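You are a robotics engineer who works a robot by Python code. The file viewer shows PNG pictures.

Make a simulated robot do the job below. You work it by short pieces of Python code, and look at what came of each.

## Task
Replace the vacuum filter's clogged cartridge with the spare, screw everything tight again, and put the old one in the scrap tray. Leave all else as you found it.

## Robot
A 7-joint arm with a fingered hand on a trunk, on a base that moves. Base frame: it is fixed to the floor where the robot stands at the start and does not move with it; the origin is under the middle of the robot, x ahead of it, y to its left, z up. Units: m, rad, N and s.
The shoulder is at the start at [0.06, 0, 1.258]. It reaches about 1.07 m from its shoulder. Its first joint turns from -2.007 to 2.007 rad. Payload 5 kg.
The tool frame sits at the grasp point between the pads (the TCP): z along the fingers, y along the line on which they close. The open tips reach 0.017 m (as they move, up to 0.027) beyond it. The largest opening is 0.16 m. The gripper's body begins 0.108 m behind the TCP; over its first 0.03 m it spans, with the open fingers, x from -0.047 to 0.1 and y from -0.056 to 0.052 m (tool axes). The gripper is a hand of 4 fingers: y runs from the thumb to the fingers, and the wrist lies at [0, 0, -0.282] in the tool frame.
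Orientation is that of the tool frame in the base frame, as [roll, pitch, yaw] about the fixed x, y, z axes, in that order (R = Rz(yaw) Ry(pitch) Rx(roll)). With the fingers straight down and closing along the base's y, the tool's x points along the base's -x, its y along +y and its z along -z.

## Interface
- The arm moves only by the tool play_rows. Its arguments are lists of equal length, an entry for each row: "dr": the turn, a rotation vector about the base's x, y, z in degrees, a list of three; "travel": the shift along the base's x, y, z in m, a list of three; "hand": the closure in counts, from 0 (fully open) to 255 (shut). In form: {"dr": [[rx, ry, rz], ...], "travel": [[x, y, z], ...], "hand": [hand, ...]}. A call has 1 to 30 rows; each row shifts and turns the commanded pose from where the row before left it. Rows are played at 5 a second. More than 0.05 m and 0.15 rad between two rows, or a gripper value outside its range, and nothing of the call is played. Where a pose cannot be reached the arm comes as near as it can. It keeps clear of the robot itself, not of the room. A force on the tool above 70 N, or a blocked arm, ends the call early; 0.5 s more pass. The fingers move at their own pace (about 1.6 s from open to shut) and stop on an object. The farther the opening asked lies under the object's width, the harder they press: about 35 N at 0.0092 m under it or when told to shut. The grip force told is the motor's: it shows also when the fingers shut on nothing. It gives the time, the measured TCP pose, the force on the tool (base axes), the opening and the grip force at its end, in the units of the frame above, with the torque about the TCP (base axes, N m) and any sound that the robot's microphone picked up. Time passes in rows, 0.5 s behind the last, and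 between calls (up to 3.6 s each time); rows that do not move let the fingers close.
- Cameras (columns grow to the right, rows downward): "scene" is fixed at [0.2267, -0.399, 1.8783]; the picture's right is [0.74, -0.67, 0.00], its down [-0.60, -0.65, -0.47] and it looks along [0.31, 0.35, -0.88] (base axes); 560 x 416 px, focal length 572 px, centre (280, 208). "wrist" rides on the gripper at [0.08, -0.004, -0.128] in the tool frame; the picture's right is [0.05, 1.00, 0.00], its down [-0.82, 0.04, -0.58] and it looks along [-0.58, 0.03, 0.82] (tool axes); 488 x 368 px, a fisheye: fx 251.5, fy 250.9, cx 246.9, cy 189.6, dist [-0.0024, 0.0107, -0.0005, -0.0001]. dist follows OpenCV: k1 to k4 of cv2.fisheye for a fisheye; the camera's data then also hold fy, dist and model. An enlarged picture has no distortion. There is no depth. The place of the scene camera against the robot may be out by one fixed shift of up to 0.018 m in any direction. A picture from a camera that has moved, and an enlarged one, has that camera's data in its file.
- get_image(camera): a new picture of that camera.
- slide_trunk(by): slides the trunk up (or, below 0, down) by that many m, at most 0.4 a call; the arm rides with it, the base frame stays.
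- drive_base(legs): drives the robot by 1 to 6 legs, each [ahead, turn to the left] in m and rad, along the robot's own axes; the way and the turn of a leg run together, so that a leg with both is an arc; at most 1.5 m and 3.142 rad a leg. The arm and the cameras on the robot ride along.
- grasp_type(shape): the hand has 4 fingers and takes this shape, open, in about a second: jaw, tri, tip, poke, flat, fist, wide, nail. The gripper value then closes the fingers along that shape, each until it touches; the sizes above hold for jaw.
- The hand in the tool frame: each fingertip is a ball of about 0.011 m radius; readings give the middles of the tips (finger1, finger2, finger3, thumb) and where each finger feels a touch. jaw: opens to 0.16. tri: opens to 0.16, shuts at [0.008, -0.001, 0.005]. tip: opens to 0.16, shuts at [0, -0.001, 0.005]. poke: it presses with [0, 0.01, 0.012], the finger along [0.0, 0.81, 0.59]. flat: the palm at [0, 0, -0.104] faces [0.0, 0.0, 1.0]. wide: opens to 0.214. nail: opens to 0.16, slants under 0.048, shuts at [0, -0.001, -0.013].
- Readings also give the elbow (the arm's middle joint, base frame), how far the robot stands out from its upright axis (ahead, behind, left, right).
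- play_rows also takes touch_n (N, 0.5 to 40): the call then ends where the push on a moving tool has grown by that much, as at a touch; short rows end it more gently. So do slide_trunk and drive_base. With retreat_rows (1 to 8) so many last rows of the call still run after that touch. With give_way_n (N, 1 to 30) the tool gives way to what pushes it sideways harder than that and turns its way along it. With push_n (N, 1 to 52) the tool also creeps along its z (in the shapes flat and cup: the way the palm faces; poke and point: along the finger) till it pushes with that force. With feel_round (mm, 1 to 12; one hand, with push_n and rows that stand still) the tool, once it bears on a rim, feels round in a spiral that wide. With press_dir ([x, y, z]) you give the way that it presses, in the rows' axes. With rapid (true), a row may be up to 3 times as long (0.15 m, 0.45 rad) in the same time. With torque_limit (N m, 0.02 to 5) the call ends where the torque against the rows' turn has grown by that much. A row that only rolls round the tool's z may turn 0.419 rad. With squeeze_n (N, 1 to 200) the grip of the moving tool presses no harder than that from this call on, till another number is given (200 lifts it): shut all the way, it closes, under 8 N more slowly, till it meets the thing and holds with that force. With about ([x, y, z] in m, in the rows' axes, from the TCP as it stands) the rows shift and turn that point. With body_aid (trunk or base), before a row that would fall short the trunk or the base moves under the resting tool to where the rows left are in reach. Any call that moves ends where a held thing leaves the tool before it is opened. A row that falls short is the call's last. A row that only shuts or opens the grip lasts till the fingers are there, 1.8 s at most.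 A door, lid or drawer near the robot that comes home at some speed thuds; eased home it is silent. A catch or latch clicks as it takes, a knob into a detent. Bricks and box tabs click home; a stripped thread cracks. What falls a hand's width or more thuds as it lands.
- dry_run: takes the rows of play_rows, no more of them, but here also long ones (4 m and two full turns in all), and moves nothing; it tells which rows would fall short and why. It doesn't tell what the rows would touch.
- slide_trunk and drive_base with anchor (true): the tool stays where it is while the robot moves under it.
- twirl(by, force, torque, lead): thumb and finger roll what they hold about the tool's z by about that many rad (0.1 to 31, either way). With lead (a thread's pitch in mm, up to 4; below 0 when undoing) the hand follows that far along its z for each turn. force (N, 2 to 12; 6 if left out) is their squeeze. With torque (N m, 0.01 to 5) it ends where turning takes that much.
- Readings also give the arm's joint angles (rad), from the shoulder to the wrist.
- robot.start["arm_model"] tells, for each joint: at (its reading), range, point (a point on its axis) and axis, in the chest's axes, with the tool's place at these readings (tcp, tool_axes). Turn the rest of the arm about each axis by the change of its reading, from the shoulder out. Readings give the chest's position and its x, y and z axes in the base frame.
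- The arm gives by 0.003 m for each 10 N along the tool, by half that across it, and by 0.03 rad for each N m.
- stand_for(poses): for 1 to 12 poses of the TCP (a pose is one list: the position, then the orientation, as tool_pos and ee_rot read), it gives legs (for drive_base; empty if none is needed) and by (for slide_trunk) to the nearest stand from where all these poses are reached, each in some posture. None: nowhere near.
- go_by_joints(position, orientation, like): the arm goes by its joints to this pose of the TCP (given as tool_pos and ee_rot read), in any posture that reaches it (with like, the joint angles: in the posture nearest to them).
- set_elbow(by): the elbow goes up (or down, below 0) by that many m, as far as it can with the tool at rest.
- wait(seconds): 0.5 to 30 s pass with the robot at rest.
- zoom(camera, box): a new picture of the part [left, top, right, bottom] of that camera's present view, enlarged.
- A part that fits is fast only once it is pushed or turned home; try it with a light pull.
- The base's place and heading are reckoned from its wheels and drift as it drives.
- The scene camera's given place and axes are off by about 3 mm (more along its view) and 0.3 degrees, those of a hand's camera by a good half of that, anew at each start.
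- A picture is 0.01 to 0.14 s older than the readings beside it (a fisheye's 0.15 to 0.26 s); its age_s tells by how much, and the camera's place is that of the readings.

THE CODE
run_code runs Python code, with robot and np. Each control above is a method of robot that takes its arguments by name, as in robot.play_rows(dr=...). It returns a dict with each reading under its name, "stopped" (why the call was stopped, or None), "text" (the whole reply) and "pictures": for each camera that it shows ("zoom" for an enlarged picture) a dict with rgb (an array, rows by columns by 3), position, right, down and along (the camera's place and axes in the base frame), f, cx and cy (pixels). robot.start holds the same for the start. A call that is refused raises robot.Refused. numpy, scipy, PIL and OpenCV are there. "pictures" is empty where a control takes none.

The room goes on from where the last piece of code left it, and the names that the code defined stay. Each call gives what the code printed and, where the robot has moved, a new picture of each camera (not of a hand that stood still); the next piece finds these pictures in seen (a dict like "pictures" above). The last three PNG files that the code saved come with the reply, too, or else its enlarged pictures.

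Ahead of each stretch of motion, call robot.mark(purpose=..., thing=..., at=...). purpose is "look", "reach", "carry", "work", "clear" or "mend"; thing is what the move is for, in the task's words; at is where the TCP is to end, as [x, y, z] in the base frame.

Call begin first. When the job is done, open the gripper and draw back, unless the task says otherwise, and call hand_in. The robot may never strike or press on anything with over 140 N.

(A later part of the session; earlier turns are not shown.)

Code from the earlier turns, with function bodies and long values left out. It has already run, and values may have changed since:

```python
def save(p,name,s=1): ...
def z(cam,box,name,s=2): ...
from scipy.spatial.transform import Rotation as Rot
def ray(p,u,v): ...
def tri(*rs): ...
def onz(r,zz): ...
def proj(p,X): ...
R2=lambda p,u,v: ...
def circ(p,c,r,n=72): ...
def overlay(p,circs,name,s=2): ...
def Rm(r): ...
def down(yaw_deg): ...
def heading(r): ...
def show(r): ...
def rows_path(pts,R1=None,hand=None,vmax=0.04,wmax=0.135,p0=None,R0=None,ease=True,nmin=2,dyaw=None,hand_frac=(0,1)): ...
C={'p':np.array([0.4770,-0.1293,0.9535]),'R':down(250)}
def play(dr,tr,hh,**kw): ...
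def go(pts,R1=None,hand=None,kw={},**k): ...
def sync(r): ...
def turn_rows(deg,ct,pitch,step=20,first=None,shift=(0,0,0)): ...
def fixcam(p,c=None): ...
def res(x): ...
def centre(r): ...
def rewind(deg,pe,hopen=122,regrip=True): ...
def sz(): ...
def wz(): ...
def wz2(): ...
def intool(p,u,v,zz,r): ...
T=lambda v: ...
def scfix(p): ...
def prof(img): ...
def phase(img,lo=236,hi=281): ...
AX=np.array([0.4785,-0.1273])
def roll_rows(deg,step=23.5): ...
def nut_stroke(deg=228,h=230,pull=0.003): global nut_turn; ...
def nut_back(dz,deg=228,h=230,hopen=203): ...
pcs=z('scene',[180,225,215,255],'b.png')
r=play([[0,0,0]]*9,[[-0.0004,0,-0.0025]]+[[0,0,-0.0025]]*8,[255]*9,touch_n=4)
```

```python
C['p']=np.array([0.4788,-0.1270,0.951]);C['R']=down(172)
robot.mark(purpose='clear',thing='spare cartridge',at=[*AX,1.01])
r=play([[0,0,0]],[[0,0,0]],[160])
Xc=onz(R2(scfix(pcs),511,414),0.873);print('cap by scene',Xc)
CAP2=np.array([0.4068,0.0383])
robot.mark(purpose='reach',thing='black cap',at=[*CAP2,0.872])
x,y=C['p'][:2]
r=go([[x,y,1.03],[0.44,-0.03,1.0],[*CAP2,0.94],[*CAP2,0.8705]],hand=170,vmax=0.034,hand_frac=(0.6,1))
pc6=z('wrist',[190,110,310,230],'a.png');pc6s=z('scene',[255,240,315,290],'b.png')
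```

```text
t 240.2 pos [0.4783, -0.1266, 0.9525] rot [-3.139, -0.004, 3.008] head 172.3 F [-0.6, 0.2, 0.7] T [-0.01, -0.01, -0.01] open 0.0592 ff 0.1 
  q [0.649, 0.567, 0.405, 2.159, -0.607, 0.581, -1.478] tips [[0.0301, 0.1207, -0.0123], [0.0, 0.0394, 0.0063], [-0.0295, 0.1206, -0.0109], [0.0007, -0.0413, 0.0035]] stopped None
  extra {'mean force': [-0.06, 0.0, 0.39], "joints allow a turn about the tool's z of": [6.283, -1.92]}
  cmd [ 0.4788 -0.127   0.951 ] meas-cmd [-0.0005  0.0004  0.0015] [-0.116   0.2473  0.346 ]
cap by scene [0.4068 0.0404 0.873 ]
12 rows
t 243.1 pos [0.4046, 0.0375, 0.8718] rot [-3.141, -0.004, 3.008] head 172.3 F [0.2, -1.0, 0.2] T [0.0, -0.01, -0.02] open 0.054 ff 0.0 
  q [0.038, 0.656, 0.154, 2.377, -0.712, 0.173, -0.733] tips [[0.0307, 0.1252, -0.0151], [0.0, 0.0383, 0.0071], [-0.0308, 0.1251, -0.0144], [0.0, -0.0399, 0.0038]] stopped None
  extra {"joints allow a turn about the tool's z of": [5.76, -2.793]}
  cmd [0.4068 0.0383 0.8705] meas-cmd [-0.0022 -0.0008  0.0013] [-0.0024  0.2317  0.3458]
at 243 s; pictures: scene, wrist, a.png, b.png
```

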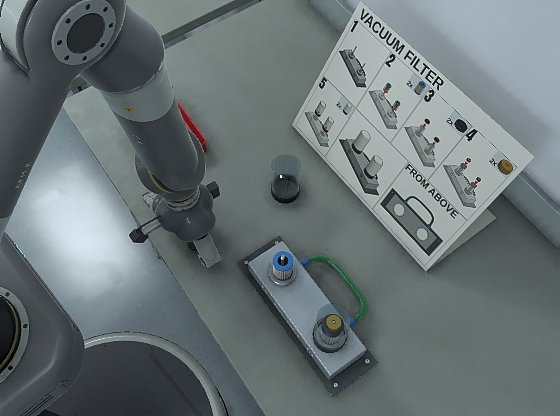

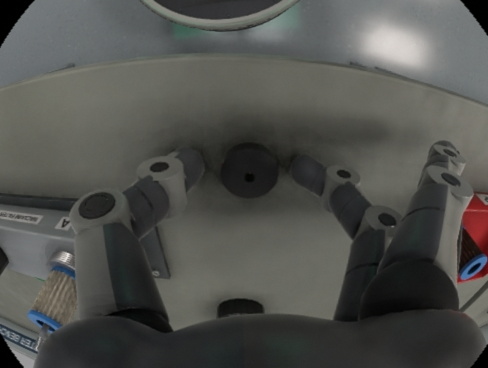

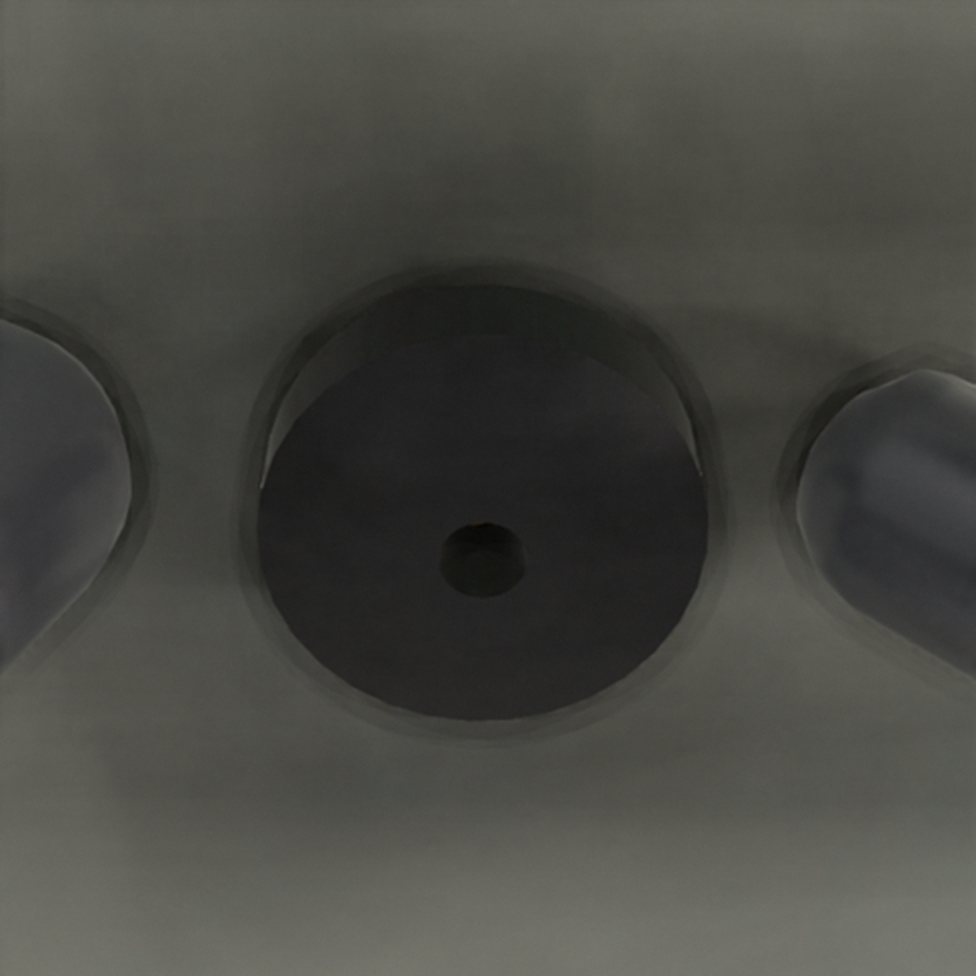

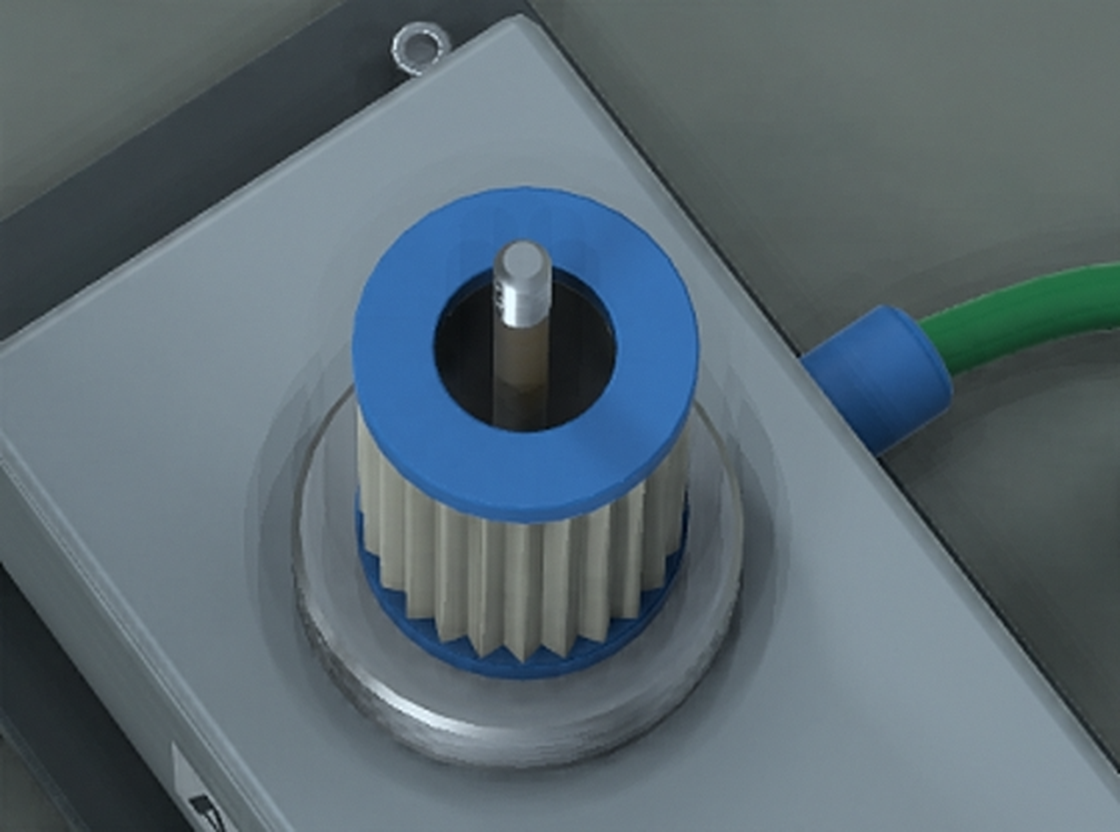

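```python
r=play([[0,0,0]]*4,[[0.0008,0.001,0]]+[[0,0,0]]*3,[182]+[255]*3,squeeze_n=10)
pc7=z('wrist',[190,110,310,230],'b.png')
robot.mark(purpose='carry',thing='black cap (onto the rod)',at=[*AX,0.965])
if r['finger_force']>7:
    x,y=C['p'][:2]
    r=go([[x,y,0.94],[0.44,-0.02,1.012],[0.4772,-0.1272,1.015],[0.4772,-0.1272,0.992]],vmax=0.034)
    pc8=z('wrist',[190,90,310,210],'a.png');pc8s=z('scene',[255,235,315,285],'c.png')
```

```text
t 245.4 pos [0.407, 0.0392, 0.8718] rot [-3.139, -0.004, 3.008] head 172.3 F [0.0, -0.1, 0.6] T [-0.01, -0.01, 0.03] open 0.0308 ff 9.5 
  q [0.033, 0.658, 0.15, 2.375, -0.712, 0.173, -0.73] tips [[0.0299, 0.1019, 0.0026], [-0.0004, 0.0225, 0.0056], [-0.0308, 0.108, -0.0011], [-0.0001, -0.0291, 0.0043]] stopped None
  extra {'mean force': [-0.26, 0.02, 0.27], 'touch': [None, [0.0005, 0.0149, 0.0067], None, [-0.0019, -0.0187, 0.0036]], "joints allow a turn about the tool's z of": [5.76, -2.793]}
  cmd [0.4076 0.0393 0.8705] meas-cmd [-0.0006 -0.0001  0.0013] [-0.116   0.2473  0.346 ]
11 rows
t 248.0 pos [0.4774, -0.1244, 0.9921] rot [-3.141, -0.005, 3.008] head 172.3 F [-0.4, -0.3, 0.0] T [-0.01, -0.02, 0.01] open 0.0308 ff 9.9 
  q [0.707, 0.482, 0.471, 2.161, -0.567, 0.681, -1.564] tips [[0.0303, 0.0941, 0.0057], [-0.0004, 0.0225, 0.0056], [-0.0296, 0.0939, 0.0047], [-0.0001, -0.0291, 0.0043]] stopped None
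  extra {'touch': [None, [0.0011, 0.0154, 0.006], None, [-0.0018, -0.0188, 0.0043]], "joints allow a turn about the tool's z of": [6.283, -1.745]}
  cmd [ 0.4772 -0.1272  0.992 ] meas-cmd [0.0002 0.0028 0.0001] [0.0054 0.2884 0.3458]
at 248 s; pictures: scene, wrist, b.png, a.png, c.png
```

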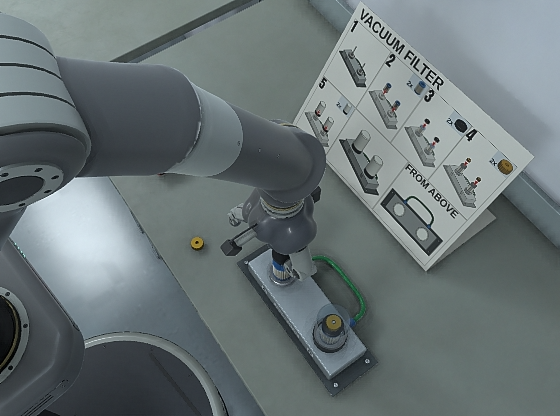

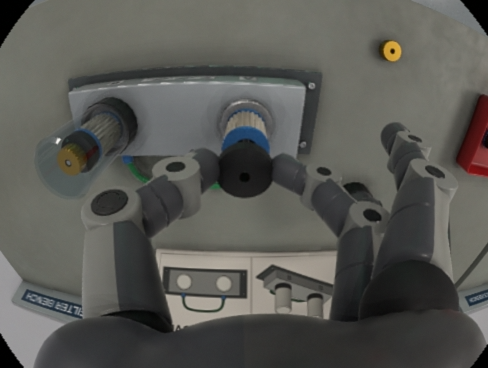

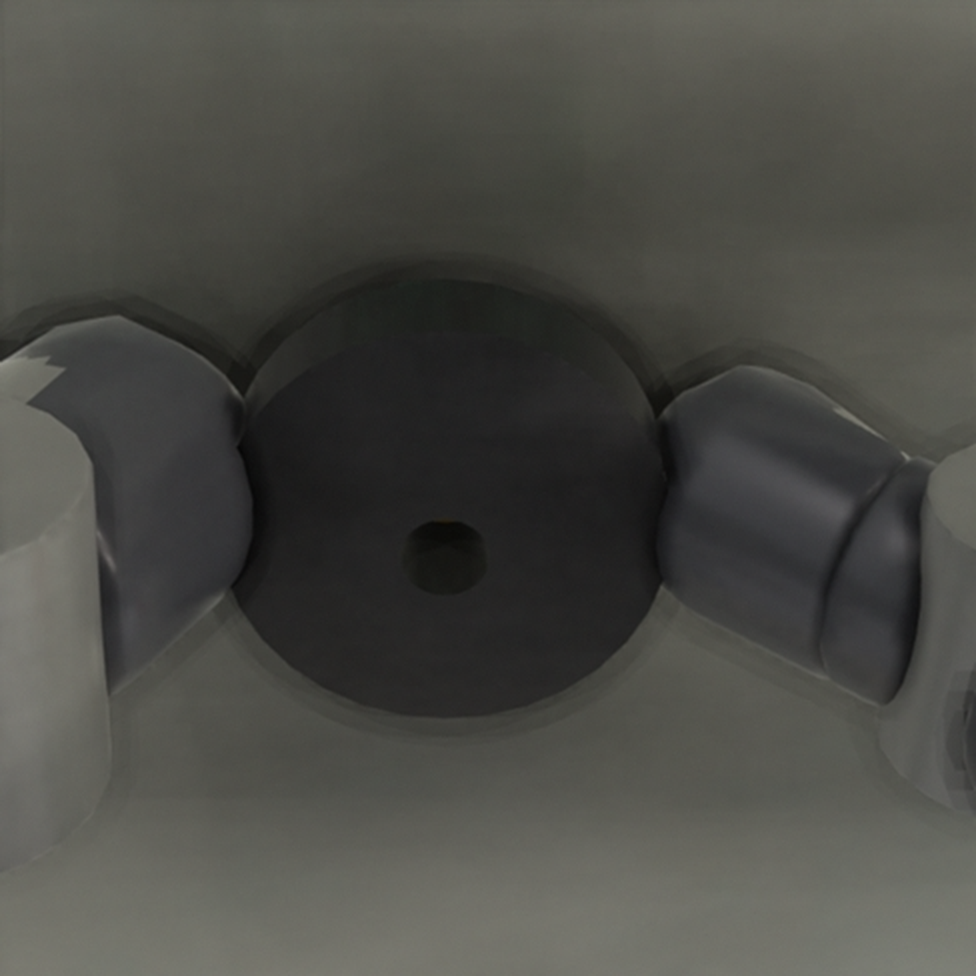

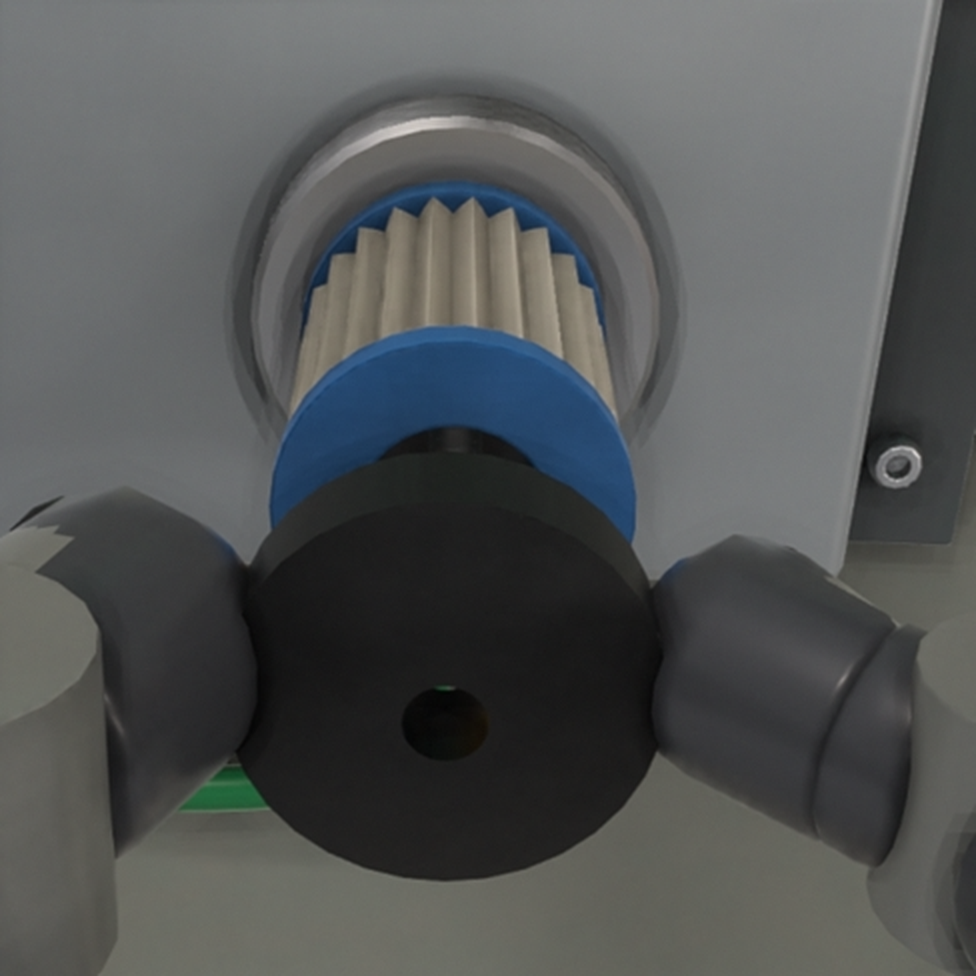

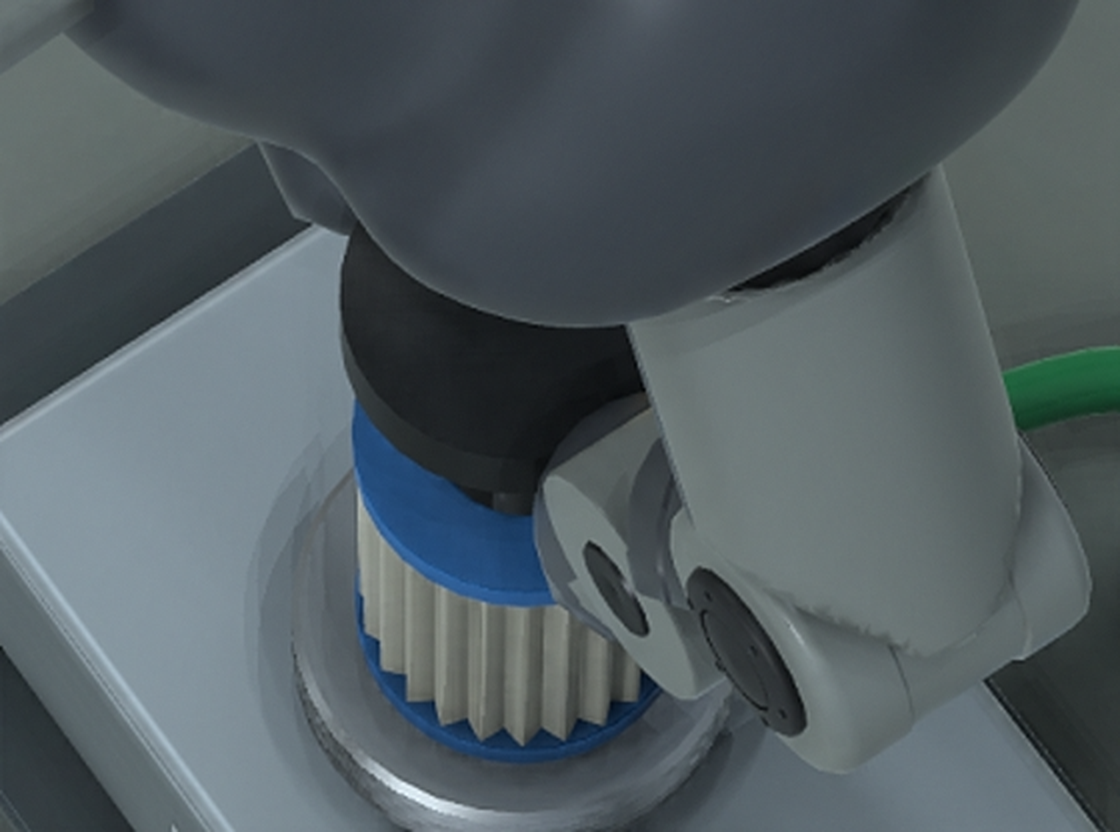

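```python
r=play([[0,0,0]]*13,[[0.0008,0.0005,-0.0012]]+[[0,0,-0.003]]*12,[255]*13,touch_n=3)
pc9=z('wrist',[190,110,310,230],'a.png');pc9s=z('scene',[255,240,315,290],'b.png')
```

```text
t 251.0 pos [0.4783, -0.1254, 0.9628] rot [-3.139, -0.004, 3.008] head 172.3 F [-0.1, 1.1, 1.3] T [0.01, 0.03, 0.03] open 0.0311 ff 9.5 
  q [0.667, 0.545, 0.424, 2.159, -0.6, 0.607, -1.497] tips [[0.0303, 0.0941, 0.0057], [-0.0004, 0.0225, 0.0056], [-0.0296, 0.0939, 0.0047], [-0.0002, -0.0283, 0.003]] stopped stopped in row 13: the force on the tool changed by as much as was asked; the commanded pose now lies on the row's line, as far along as the tool got
  extra {'touch': [None, [-0.0002, 0.0157, 0.0068], None, [-0.0009, -0.018, 0.0023]], "joints allow a turn about the tool's z of": [6.283, -1.92], 'stopped in row 13': "the force on the tool changed by as much as was asked; the commanded pose now lies on the row's line, as far along as the tool got"}
  cmd [ 0.4783 -0.1254  0.9628] meas-cmd [0. 0. 0.] [0. 0. 0.]
at 251 s; pictures: scene, wrist, a.png, b.png
```

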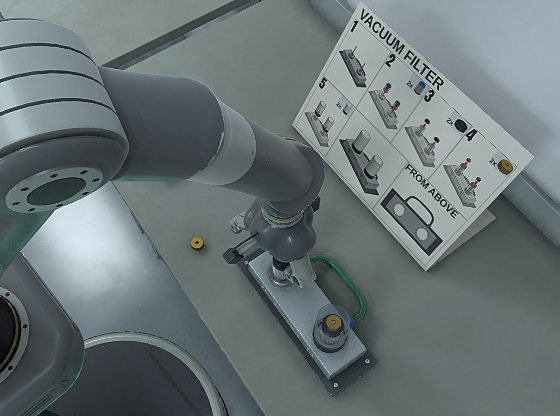

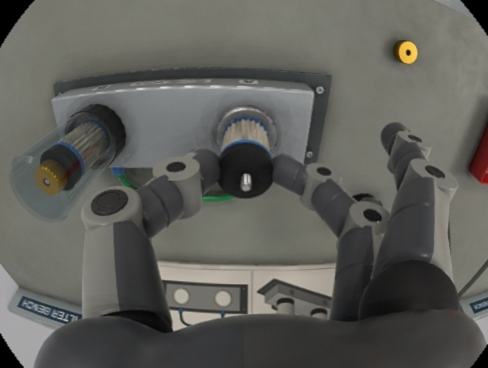

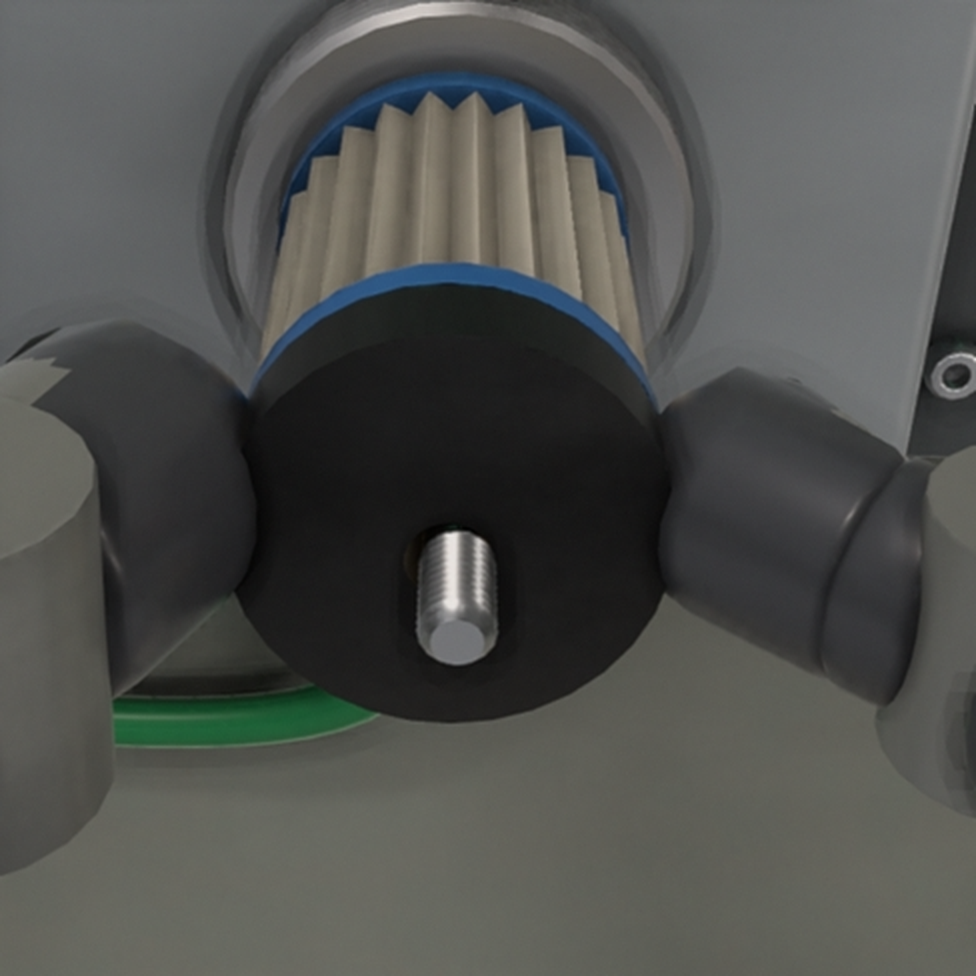

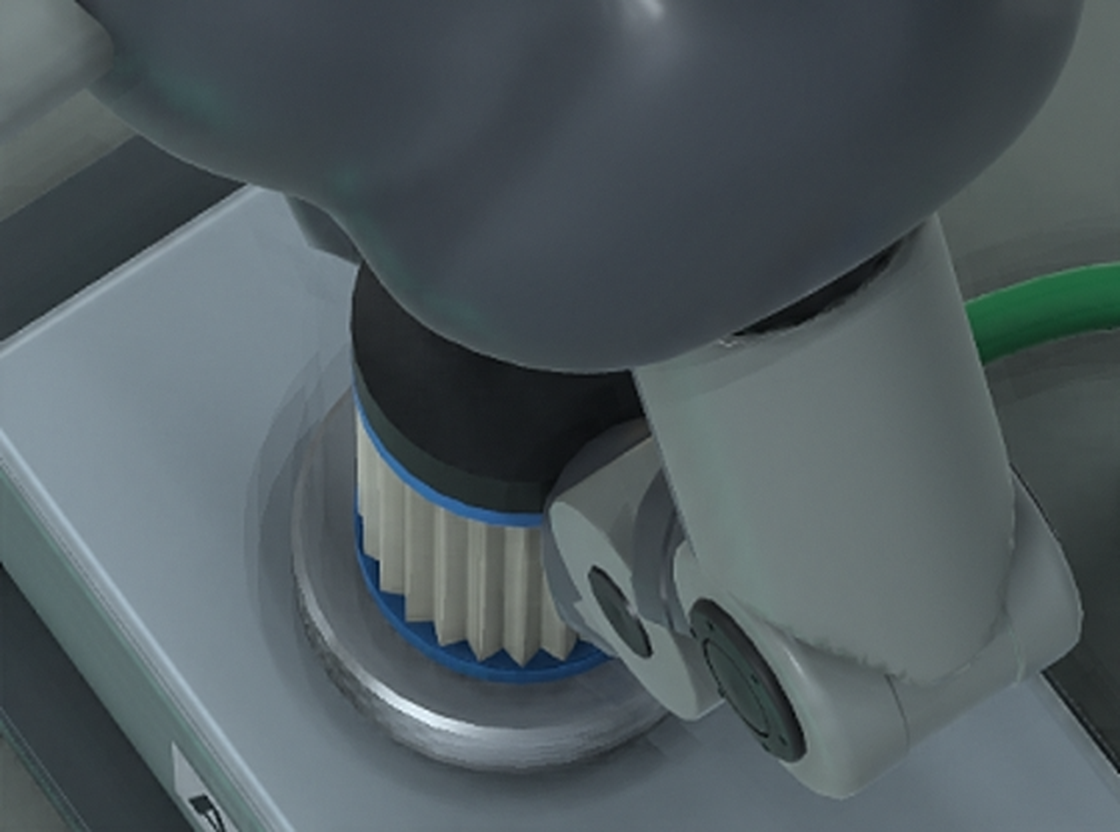

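```python
C['p']=np.array([0.478,-0.1267,0.962]);C['R']=down(172)
pn_s=z('scene',[180,228,215,258],'c.png')
robot.mark(purpose='clear',thing='black cap',at=[*AX,1.01])
r=play([[0,0,0]],[[0,0,0]],[165])
NUT2=np.array([0.407,0.039])
Rt=lambda h: down(h)*Rot.from_euler('x',-5.0,degrees=True)
pt=np.r_[NUT2,0.872]-Rt(172).apply([0,-0.001,0.0047])
robot.mark(purpose='reach',thing='brass nut',at=[pt[0],pt[1],0.867])
x,y=C['p'][:2]
dr,tr,hh=rows_path([[x,y,1.03],[0.44,-0.03,1.0],[*pt[:2],0.94],pt],None,190,p0=C['p'],R0=C['R'],vmax=0.034,hand_frac=(0.35,0.8))
rv=np.degrees((Rt(172)*C['R'].inv()).as_rotvec());n=len(dr)
dr=[(rv/5 if n-7<=i<n-2 else np.zeros(3)) for i in range(n)]
r=play(dr,tr,hh)
pn13=z('wrist',[190,110,310,230],'a.png');pn13s=z('scene',[255,240,315,290],'b.png')
```

```text
t 252.5 pos [0.4783, -0.1254, 0.9627] rot [-3.139, -0.004, 3.008] head 172.3 F [0.5, -0.1, -0.1] T [0.01, -0.02, -0.03] open 0.0562 ff 0.1 
  q [0.667, 0.545, 0.424, 2.159, -0.6, 0.607, -1.499] tips [[0.0303, 0.1233, -0.0129], [0.0001, 0.0377, 0.0058], [-0.03, 0.1234, -0.0138], [0.0012, -0.0411, 0.0042]] stopped None
  extra {'mean force': [0.12, 0.14, 0.69], "joints allow a turn about the tool's z of": [6.283, -1.92]}
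  cmd [ 0.478  -0.1267  0.962 ] meas-cmd [0.0003 0.0013 0.0007] [-0.116   0.2473  0.346 ]
t 255.2 pos [0.4077, 0.0405, 0.8759] rot [3.056, 0.001, 3.007] head 172.3 F [-0.2, -1.4, 0.7] T [0.02, -0.01, -0.02] open 0.0401 ff 0.2 
  q [0.183, 0.651, 0.239, 2.393, -0.578, 0.133, -0.922] tips [[0.0307, 0.1249, -0.0151], [0.0002, 0.0308, 0.0061], [-0.0301, 0.1238, -0.0137], [-0.0001, -0.0329, 0.0041]] stopped None
  extra {"joints allow a turn about the tool's z of": [5.934, -2.618]}
  cmd [0.4071 0.0396 0.8768] meas-cmd [ 0.0006  0.0009 -0.0009] [-0.1028 -0.0437  0.2884]
at 255 s; pictures: scene, wrist, c.png, a.png, b.png
```

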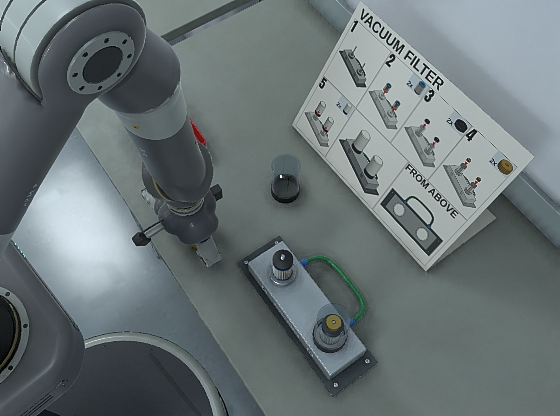

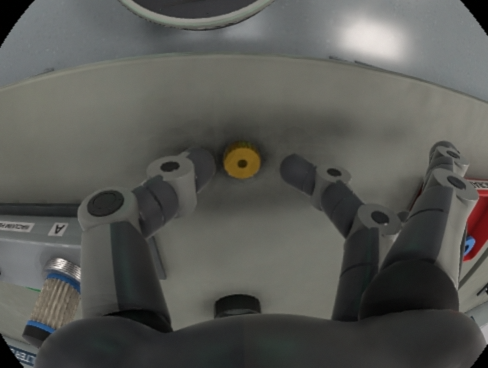

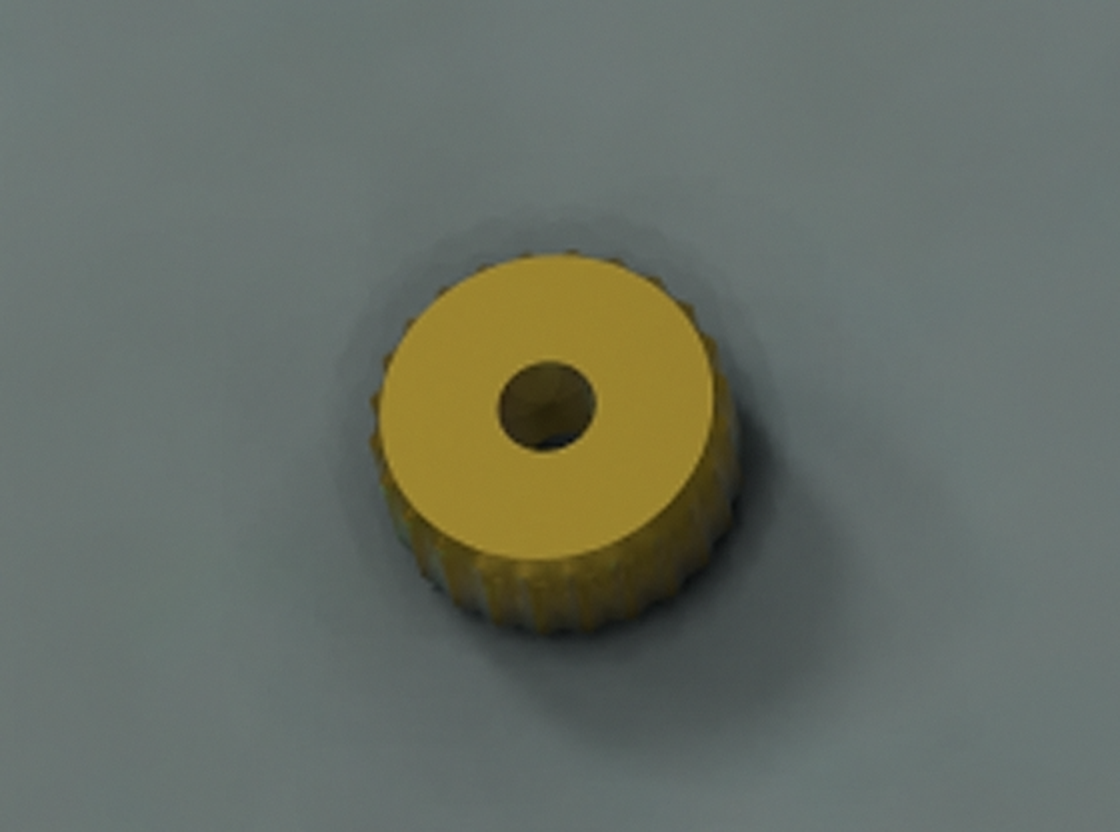

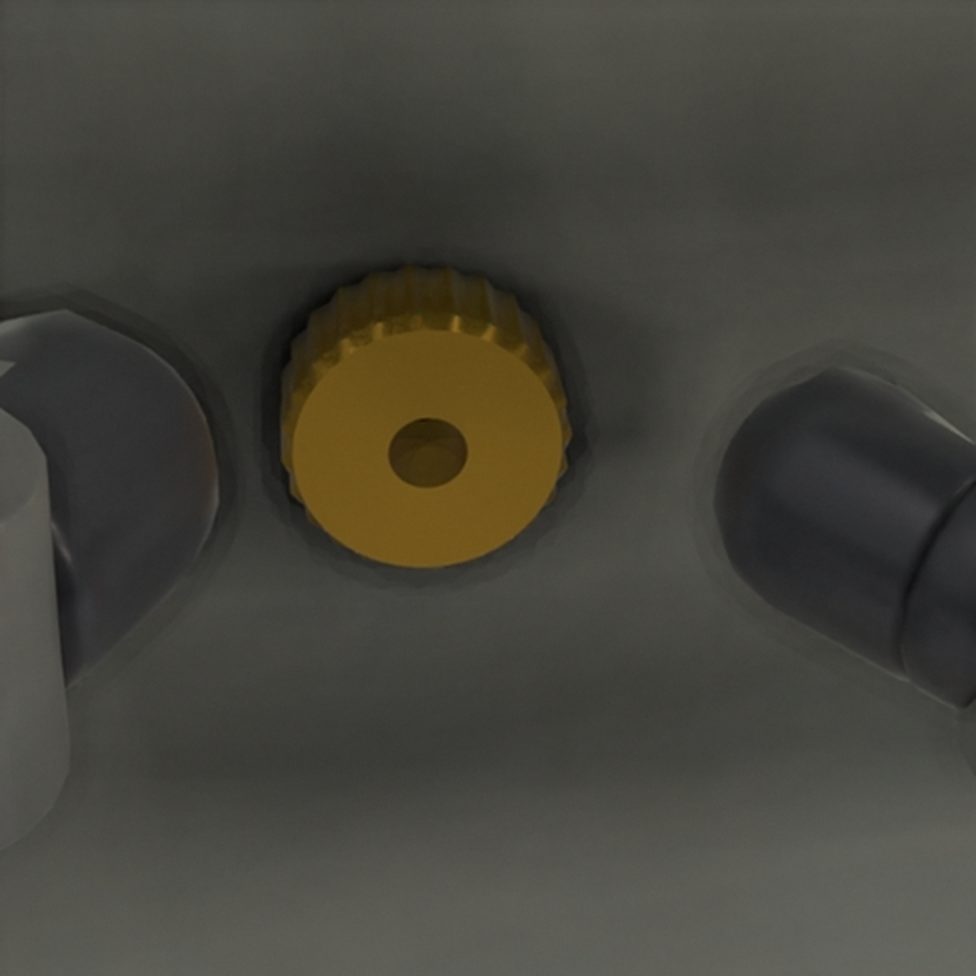

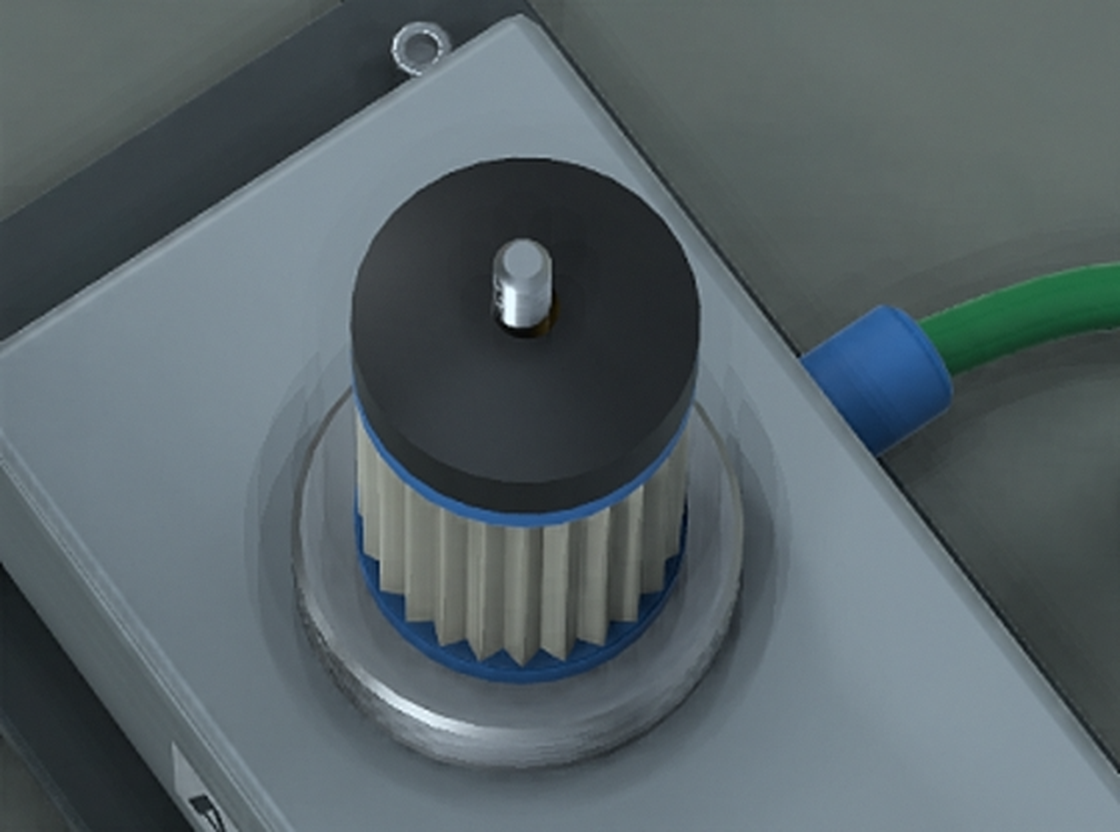

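```python
X,t=intool(pn13,428,453,0.8603,r);print(X,t)
d=X-(np.array(r['tool_pos'])+Rm(r).apply([0.0005,-0.001,0.0047]));d[2]=0;print(d)
c0=C['p'].copy()
r=play([[0,0,0]]*7,[d+[0,0,-0.002]]+[[0,0,-0.002]]*6,[192]*7,touch_n=2)
pn14=z('wrist',[190,110,310,230],'a.png')
```

```text
[0.4077 0.0382 0.8603] [-0.0003 -0.0036  0.0153]
[ 0.0005 -0.0018  0.    ]
t 256.7 pos [0.4074, 0.0392, 0.8719] rot [3.059, 0.0, 3.008] head 172.3 F [0.3, -0.3, 0.8] T [-0.05, -0.01, -0.01] open 0.0395 ff 0.0 
  q [0.173, 0.665, 0.222, 2.389, -0.579, 0.117, -0.916] tips [[0.0307, 0.1249, -0.0151], [-0.0005, 0.0296, 0.0057], [-0.0301, 0.1252, -0.0156], [-0.0007, -0.0326, 0.0037]] stopped stopped in row 5: the force on the tool changed by as much as was asked; the commanded pose now lies on the row's line, as far along as the tool got
  extra {'touch': [None, None, None, [0.0007, -0.0362, 0.019]], "joints allow a turn about the tool's z of": [5.934, -2.618], 'stopped in row 5': "the force on the tool changed by as much as was asked; the commanded pose now lies on the row's line, as far along as the tool got"}
  cmd [0.4074 0.0392 0.8719] meas-cmd [0. 0. 0.] [0. 0. 0.]
at 257 s; pictures: scene, wrist, a.png
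```

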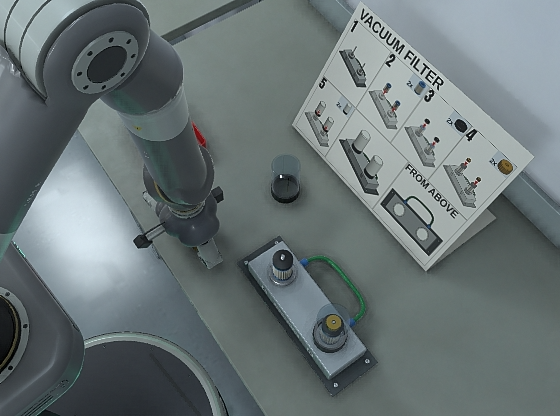

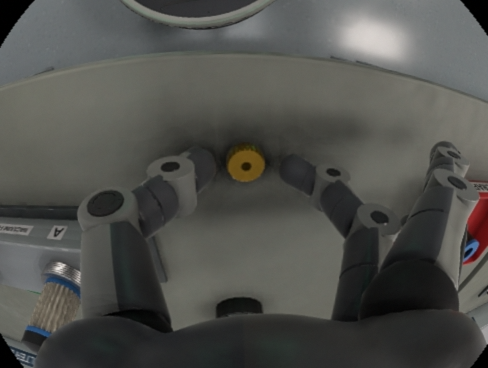

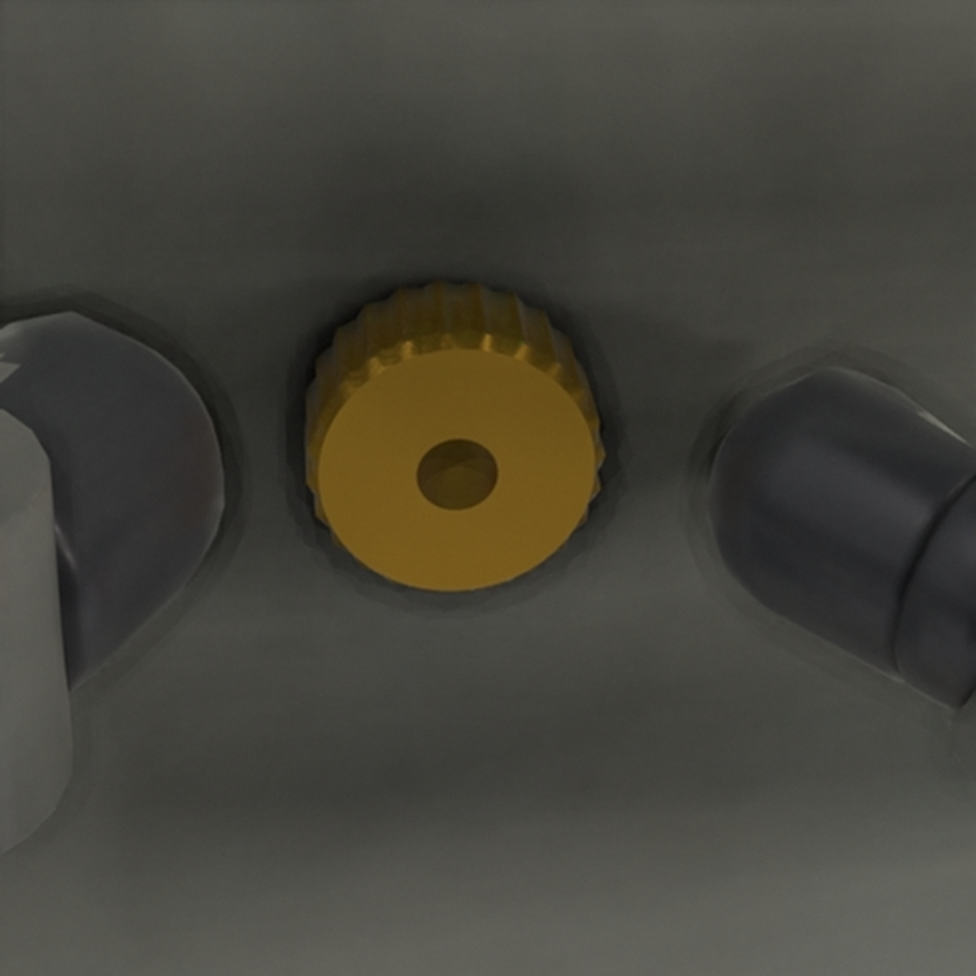

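```python
print(r['text'].split('\n')[-1])
C['p']=np.array([0.4076,0.0378,0.8715]);C['R']=Rt(172)
rv=np.degrees((down(172)*C['R'].inv()).as_rotvec())
r=play([rv/2]*2+[[0,0,0]]*4,[[0,0.0002,-0.0012],[0,0.0003,-0.0018]]+[[0,0,0]]*4,[195,200]+[255]*4,squeeze_n=12)
pn15=z('wrist',[190,110,310,230],'a.png')
```

```text
stopped in row 5: the force on the tool changed by as much as was asked; the commanded pose now lies on the row's line, as far along as the tool got
t 259.3 pos [0.4083, 0.0399, 0.8702] rot [-3.14, -0.001, 3.008] head 172.3 F [-1.4, -1.8, 1.3] T [-0.02, 0.0, 0.01] open 0.0216 ff 11.9 
  q [-0.003, 0.661, 0.112, 2.372, -0.576, 0.154, -0.848] tips [[0.0306, 0.0969, 0.0045], [0.0, 0.0173, 0.0051], [-0.0291, 0.0971, 0.003], [0.0001, -0.0227, 0.0033]] stopped None
  extra {'mean force': [0.05, -0.77, 1.34], 'touch': [None, [-0.0003, 0.0106, 0.0081], None, [0.0001, -0.0146, 0.0079]], "joints allow a turn about the tool's z of": [5.76, -2.793]}
  cmd [0.4076 0.0383 0.8685] meas-cmd [0.0007 0.0016 0.0017] [-0.0826  0.0692  0.3458]
at 259 s; pictures: scene, wrist, a.png
```

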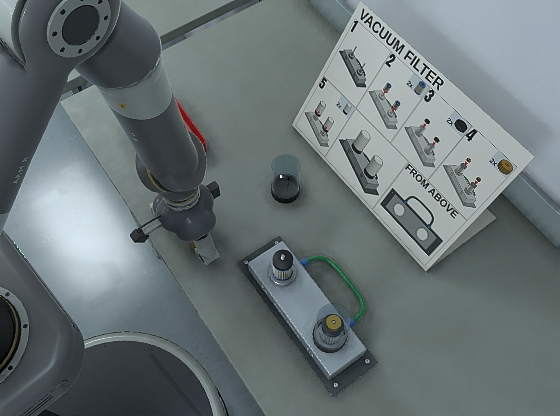

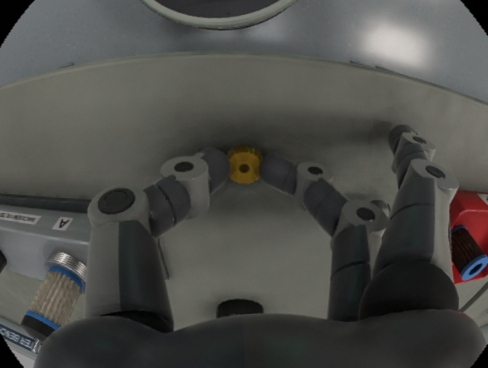

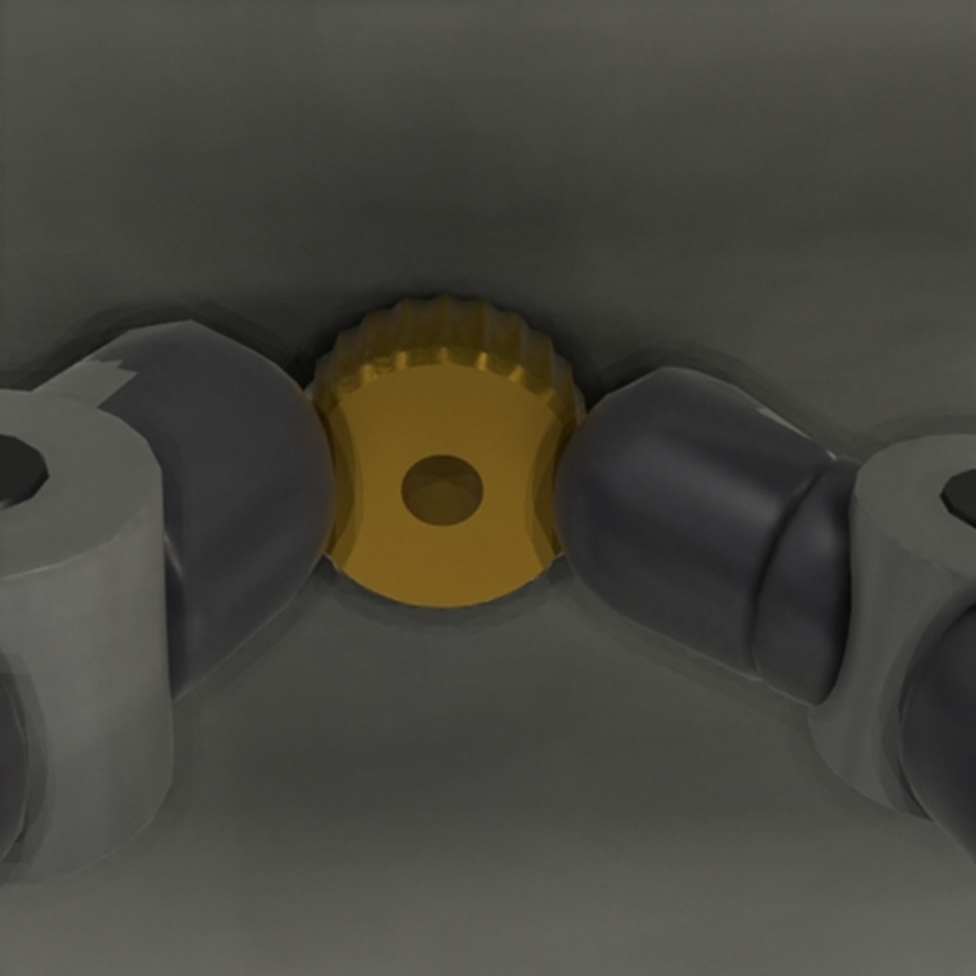

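```python
r=play([[0,0,0]]*3,[[0,-0.0008,-0.002],[0,0,-0.0015],[0,0,0]],[255]*3,squeeze_n=2)
r=play([[0,0,0]]*3,[[0,0,0]]*3,[255]*3,squeeze_n=12)
pn16=z('wrist',[190,110,310,230],'a.png')
```

```text
t 260.4 pos [0.4069, 0.0389, 0.8669] rot [-3.139, -0.001, 3.008] head 172.3 F [-0.4, -1.2, 7.4] T [-0.11, 0.0, 0.0] open 0.0236 ff 2.2 
  q [-0.01, 0.667, 0.103, 2.372, -0.576, 0.147, -0.845] tips [[0.0301, 0.1069, -0.0017], [0.0002, 0.0184, 0.0057], [-0.029, 0.107, -0.0019], [-0.0003, -0.0241, 0.0025]] stopped None
  extra {'touch': [None, [-0.0013, 0.0093, 0.0066], None, [0.0006, -0.0184, 0.0109]], "joints allow a turn about the tool's z of": [5.76, -2.793]}
  cmd [0.4076 0.0375 0.865 ] meas-cmd [-0.0007  0.0014  0.0019] [-0.1394  0.077   0.3458]
t 261.5 pos [0.407, 0.0391, 0.8667] rot [-3.139, -0.001, 3.008] head 172.3 F [-0.5, 0.0, 6.1] T [-0.1, 0.03, 0.0] open 0.0226 ff 11.8 
  q [-0.012, 0.667, 0.103, 2.37, -0.576, 0.147, -0.843] tips [[0.0307, 0.1001, 0.0026], [0.0001, 0.0186, 0.0052], [-0.03, 0.0959, 0.0046], [0.0, -0.0226, 0.003]] stopped None
  extra {'mean force': [-0.28, -0.24, 6.83], 'touch': [None, [-0.0002, 0.0103, 0.0065], None, [0.0, -0.0143, 0.0074]], "joints allow a turn about the tool's z of": [5.76, -2.793]}
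  cmd [0.4076 0.0375 0.865 ] meas-cmd [-0.0006  0.0016  0.0017] [-0.1394  0.077   0.3458]
at 261 s; pictures: scene, wrist, a.png
```

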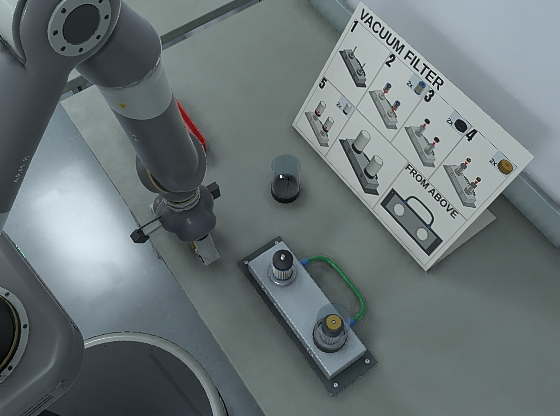

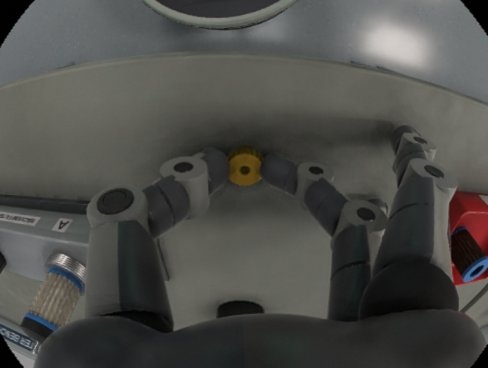

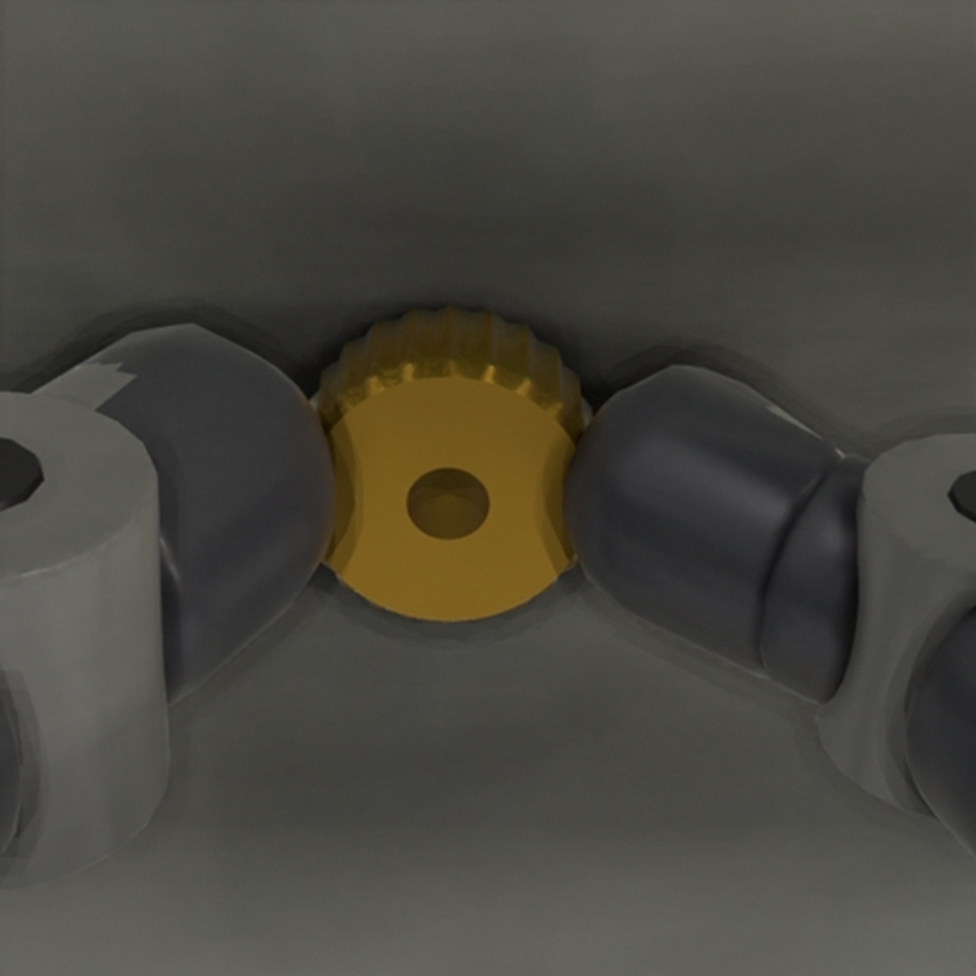

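```python
robot.mark(purpose='carry',thing='brass nut (onto the rod)',at=[*AX,0.987])
r=play([[0,0,0]]*4,[[0,0,0.003],[0,0,0.005],[0,0,0.008],[0,0,0.008]],[255]*4)
pn17=z('wrist',[190,110,310,230],'a.png')
```

```text
t 262.8 pos [0.4088, 0.0381, 0.889] rot [-3.14, -0.001, 3.008] head 172.3 F [-0.5, -0.6, -0.8] T [0.01, -0.03, -0.01] open 0.013 ff 12.3 
  q [0.049, 0.606, 0.162, 2.388, -0.578, 0.209, -0.885] tips [[0.0293, 0.0979, 0.0035], [-0.0001, 0.0088, 0.0033], [-0.0301, 0.0991, 0.003], [-0.0004, -0.0182, 0.003]] stopped None
  extra {'touch': [None, [-0.001, 0.0032, 0.0089], None, [0.0012, -0.0169, 0.0158]], "joints allow a turn about the tool's z of": [5.76, -2.618]}
  cmd [0.4076 0.0375 0.889 ] meas-cmd [ 0.0012  0.0006 -0.    ] [-0.0826  0.0692  0.3458]
at 263 s; pictures: scene, wrist, a.png
```

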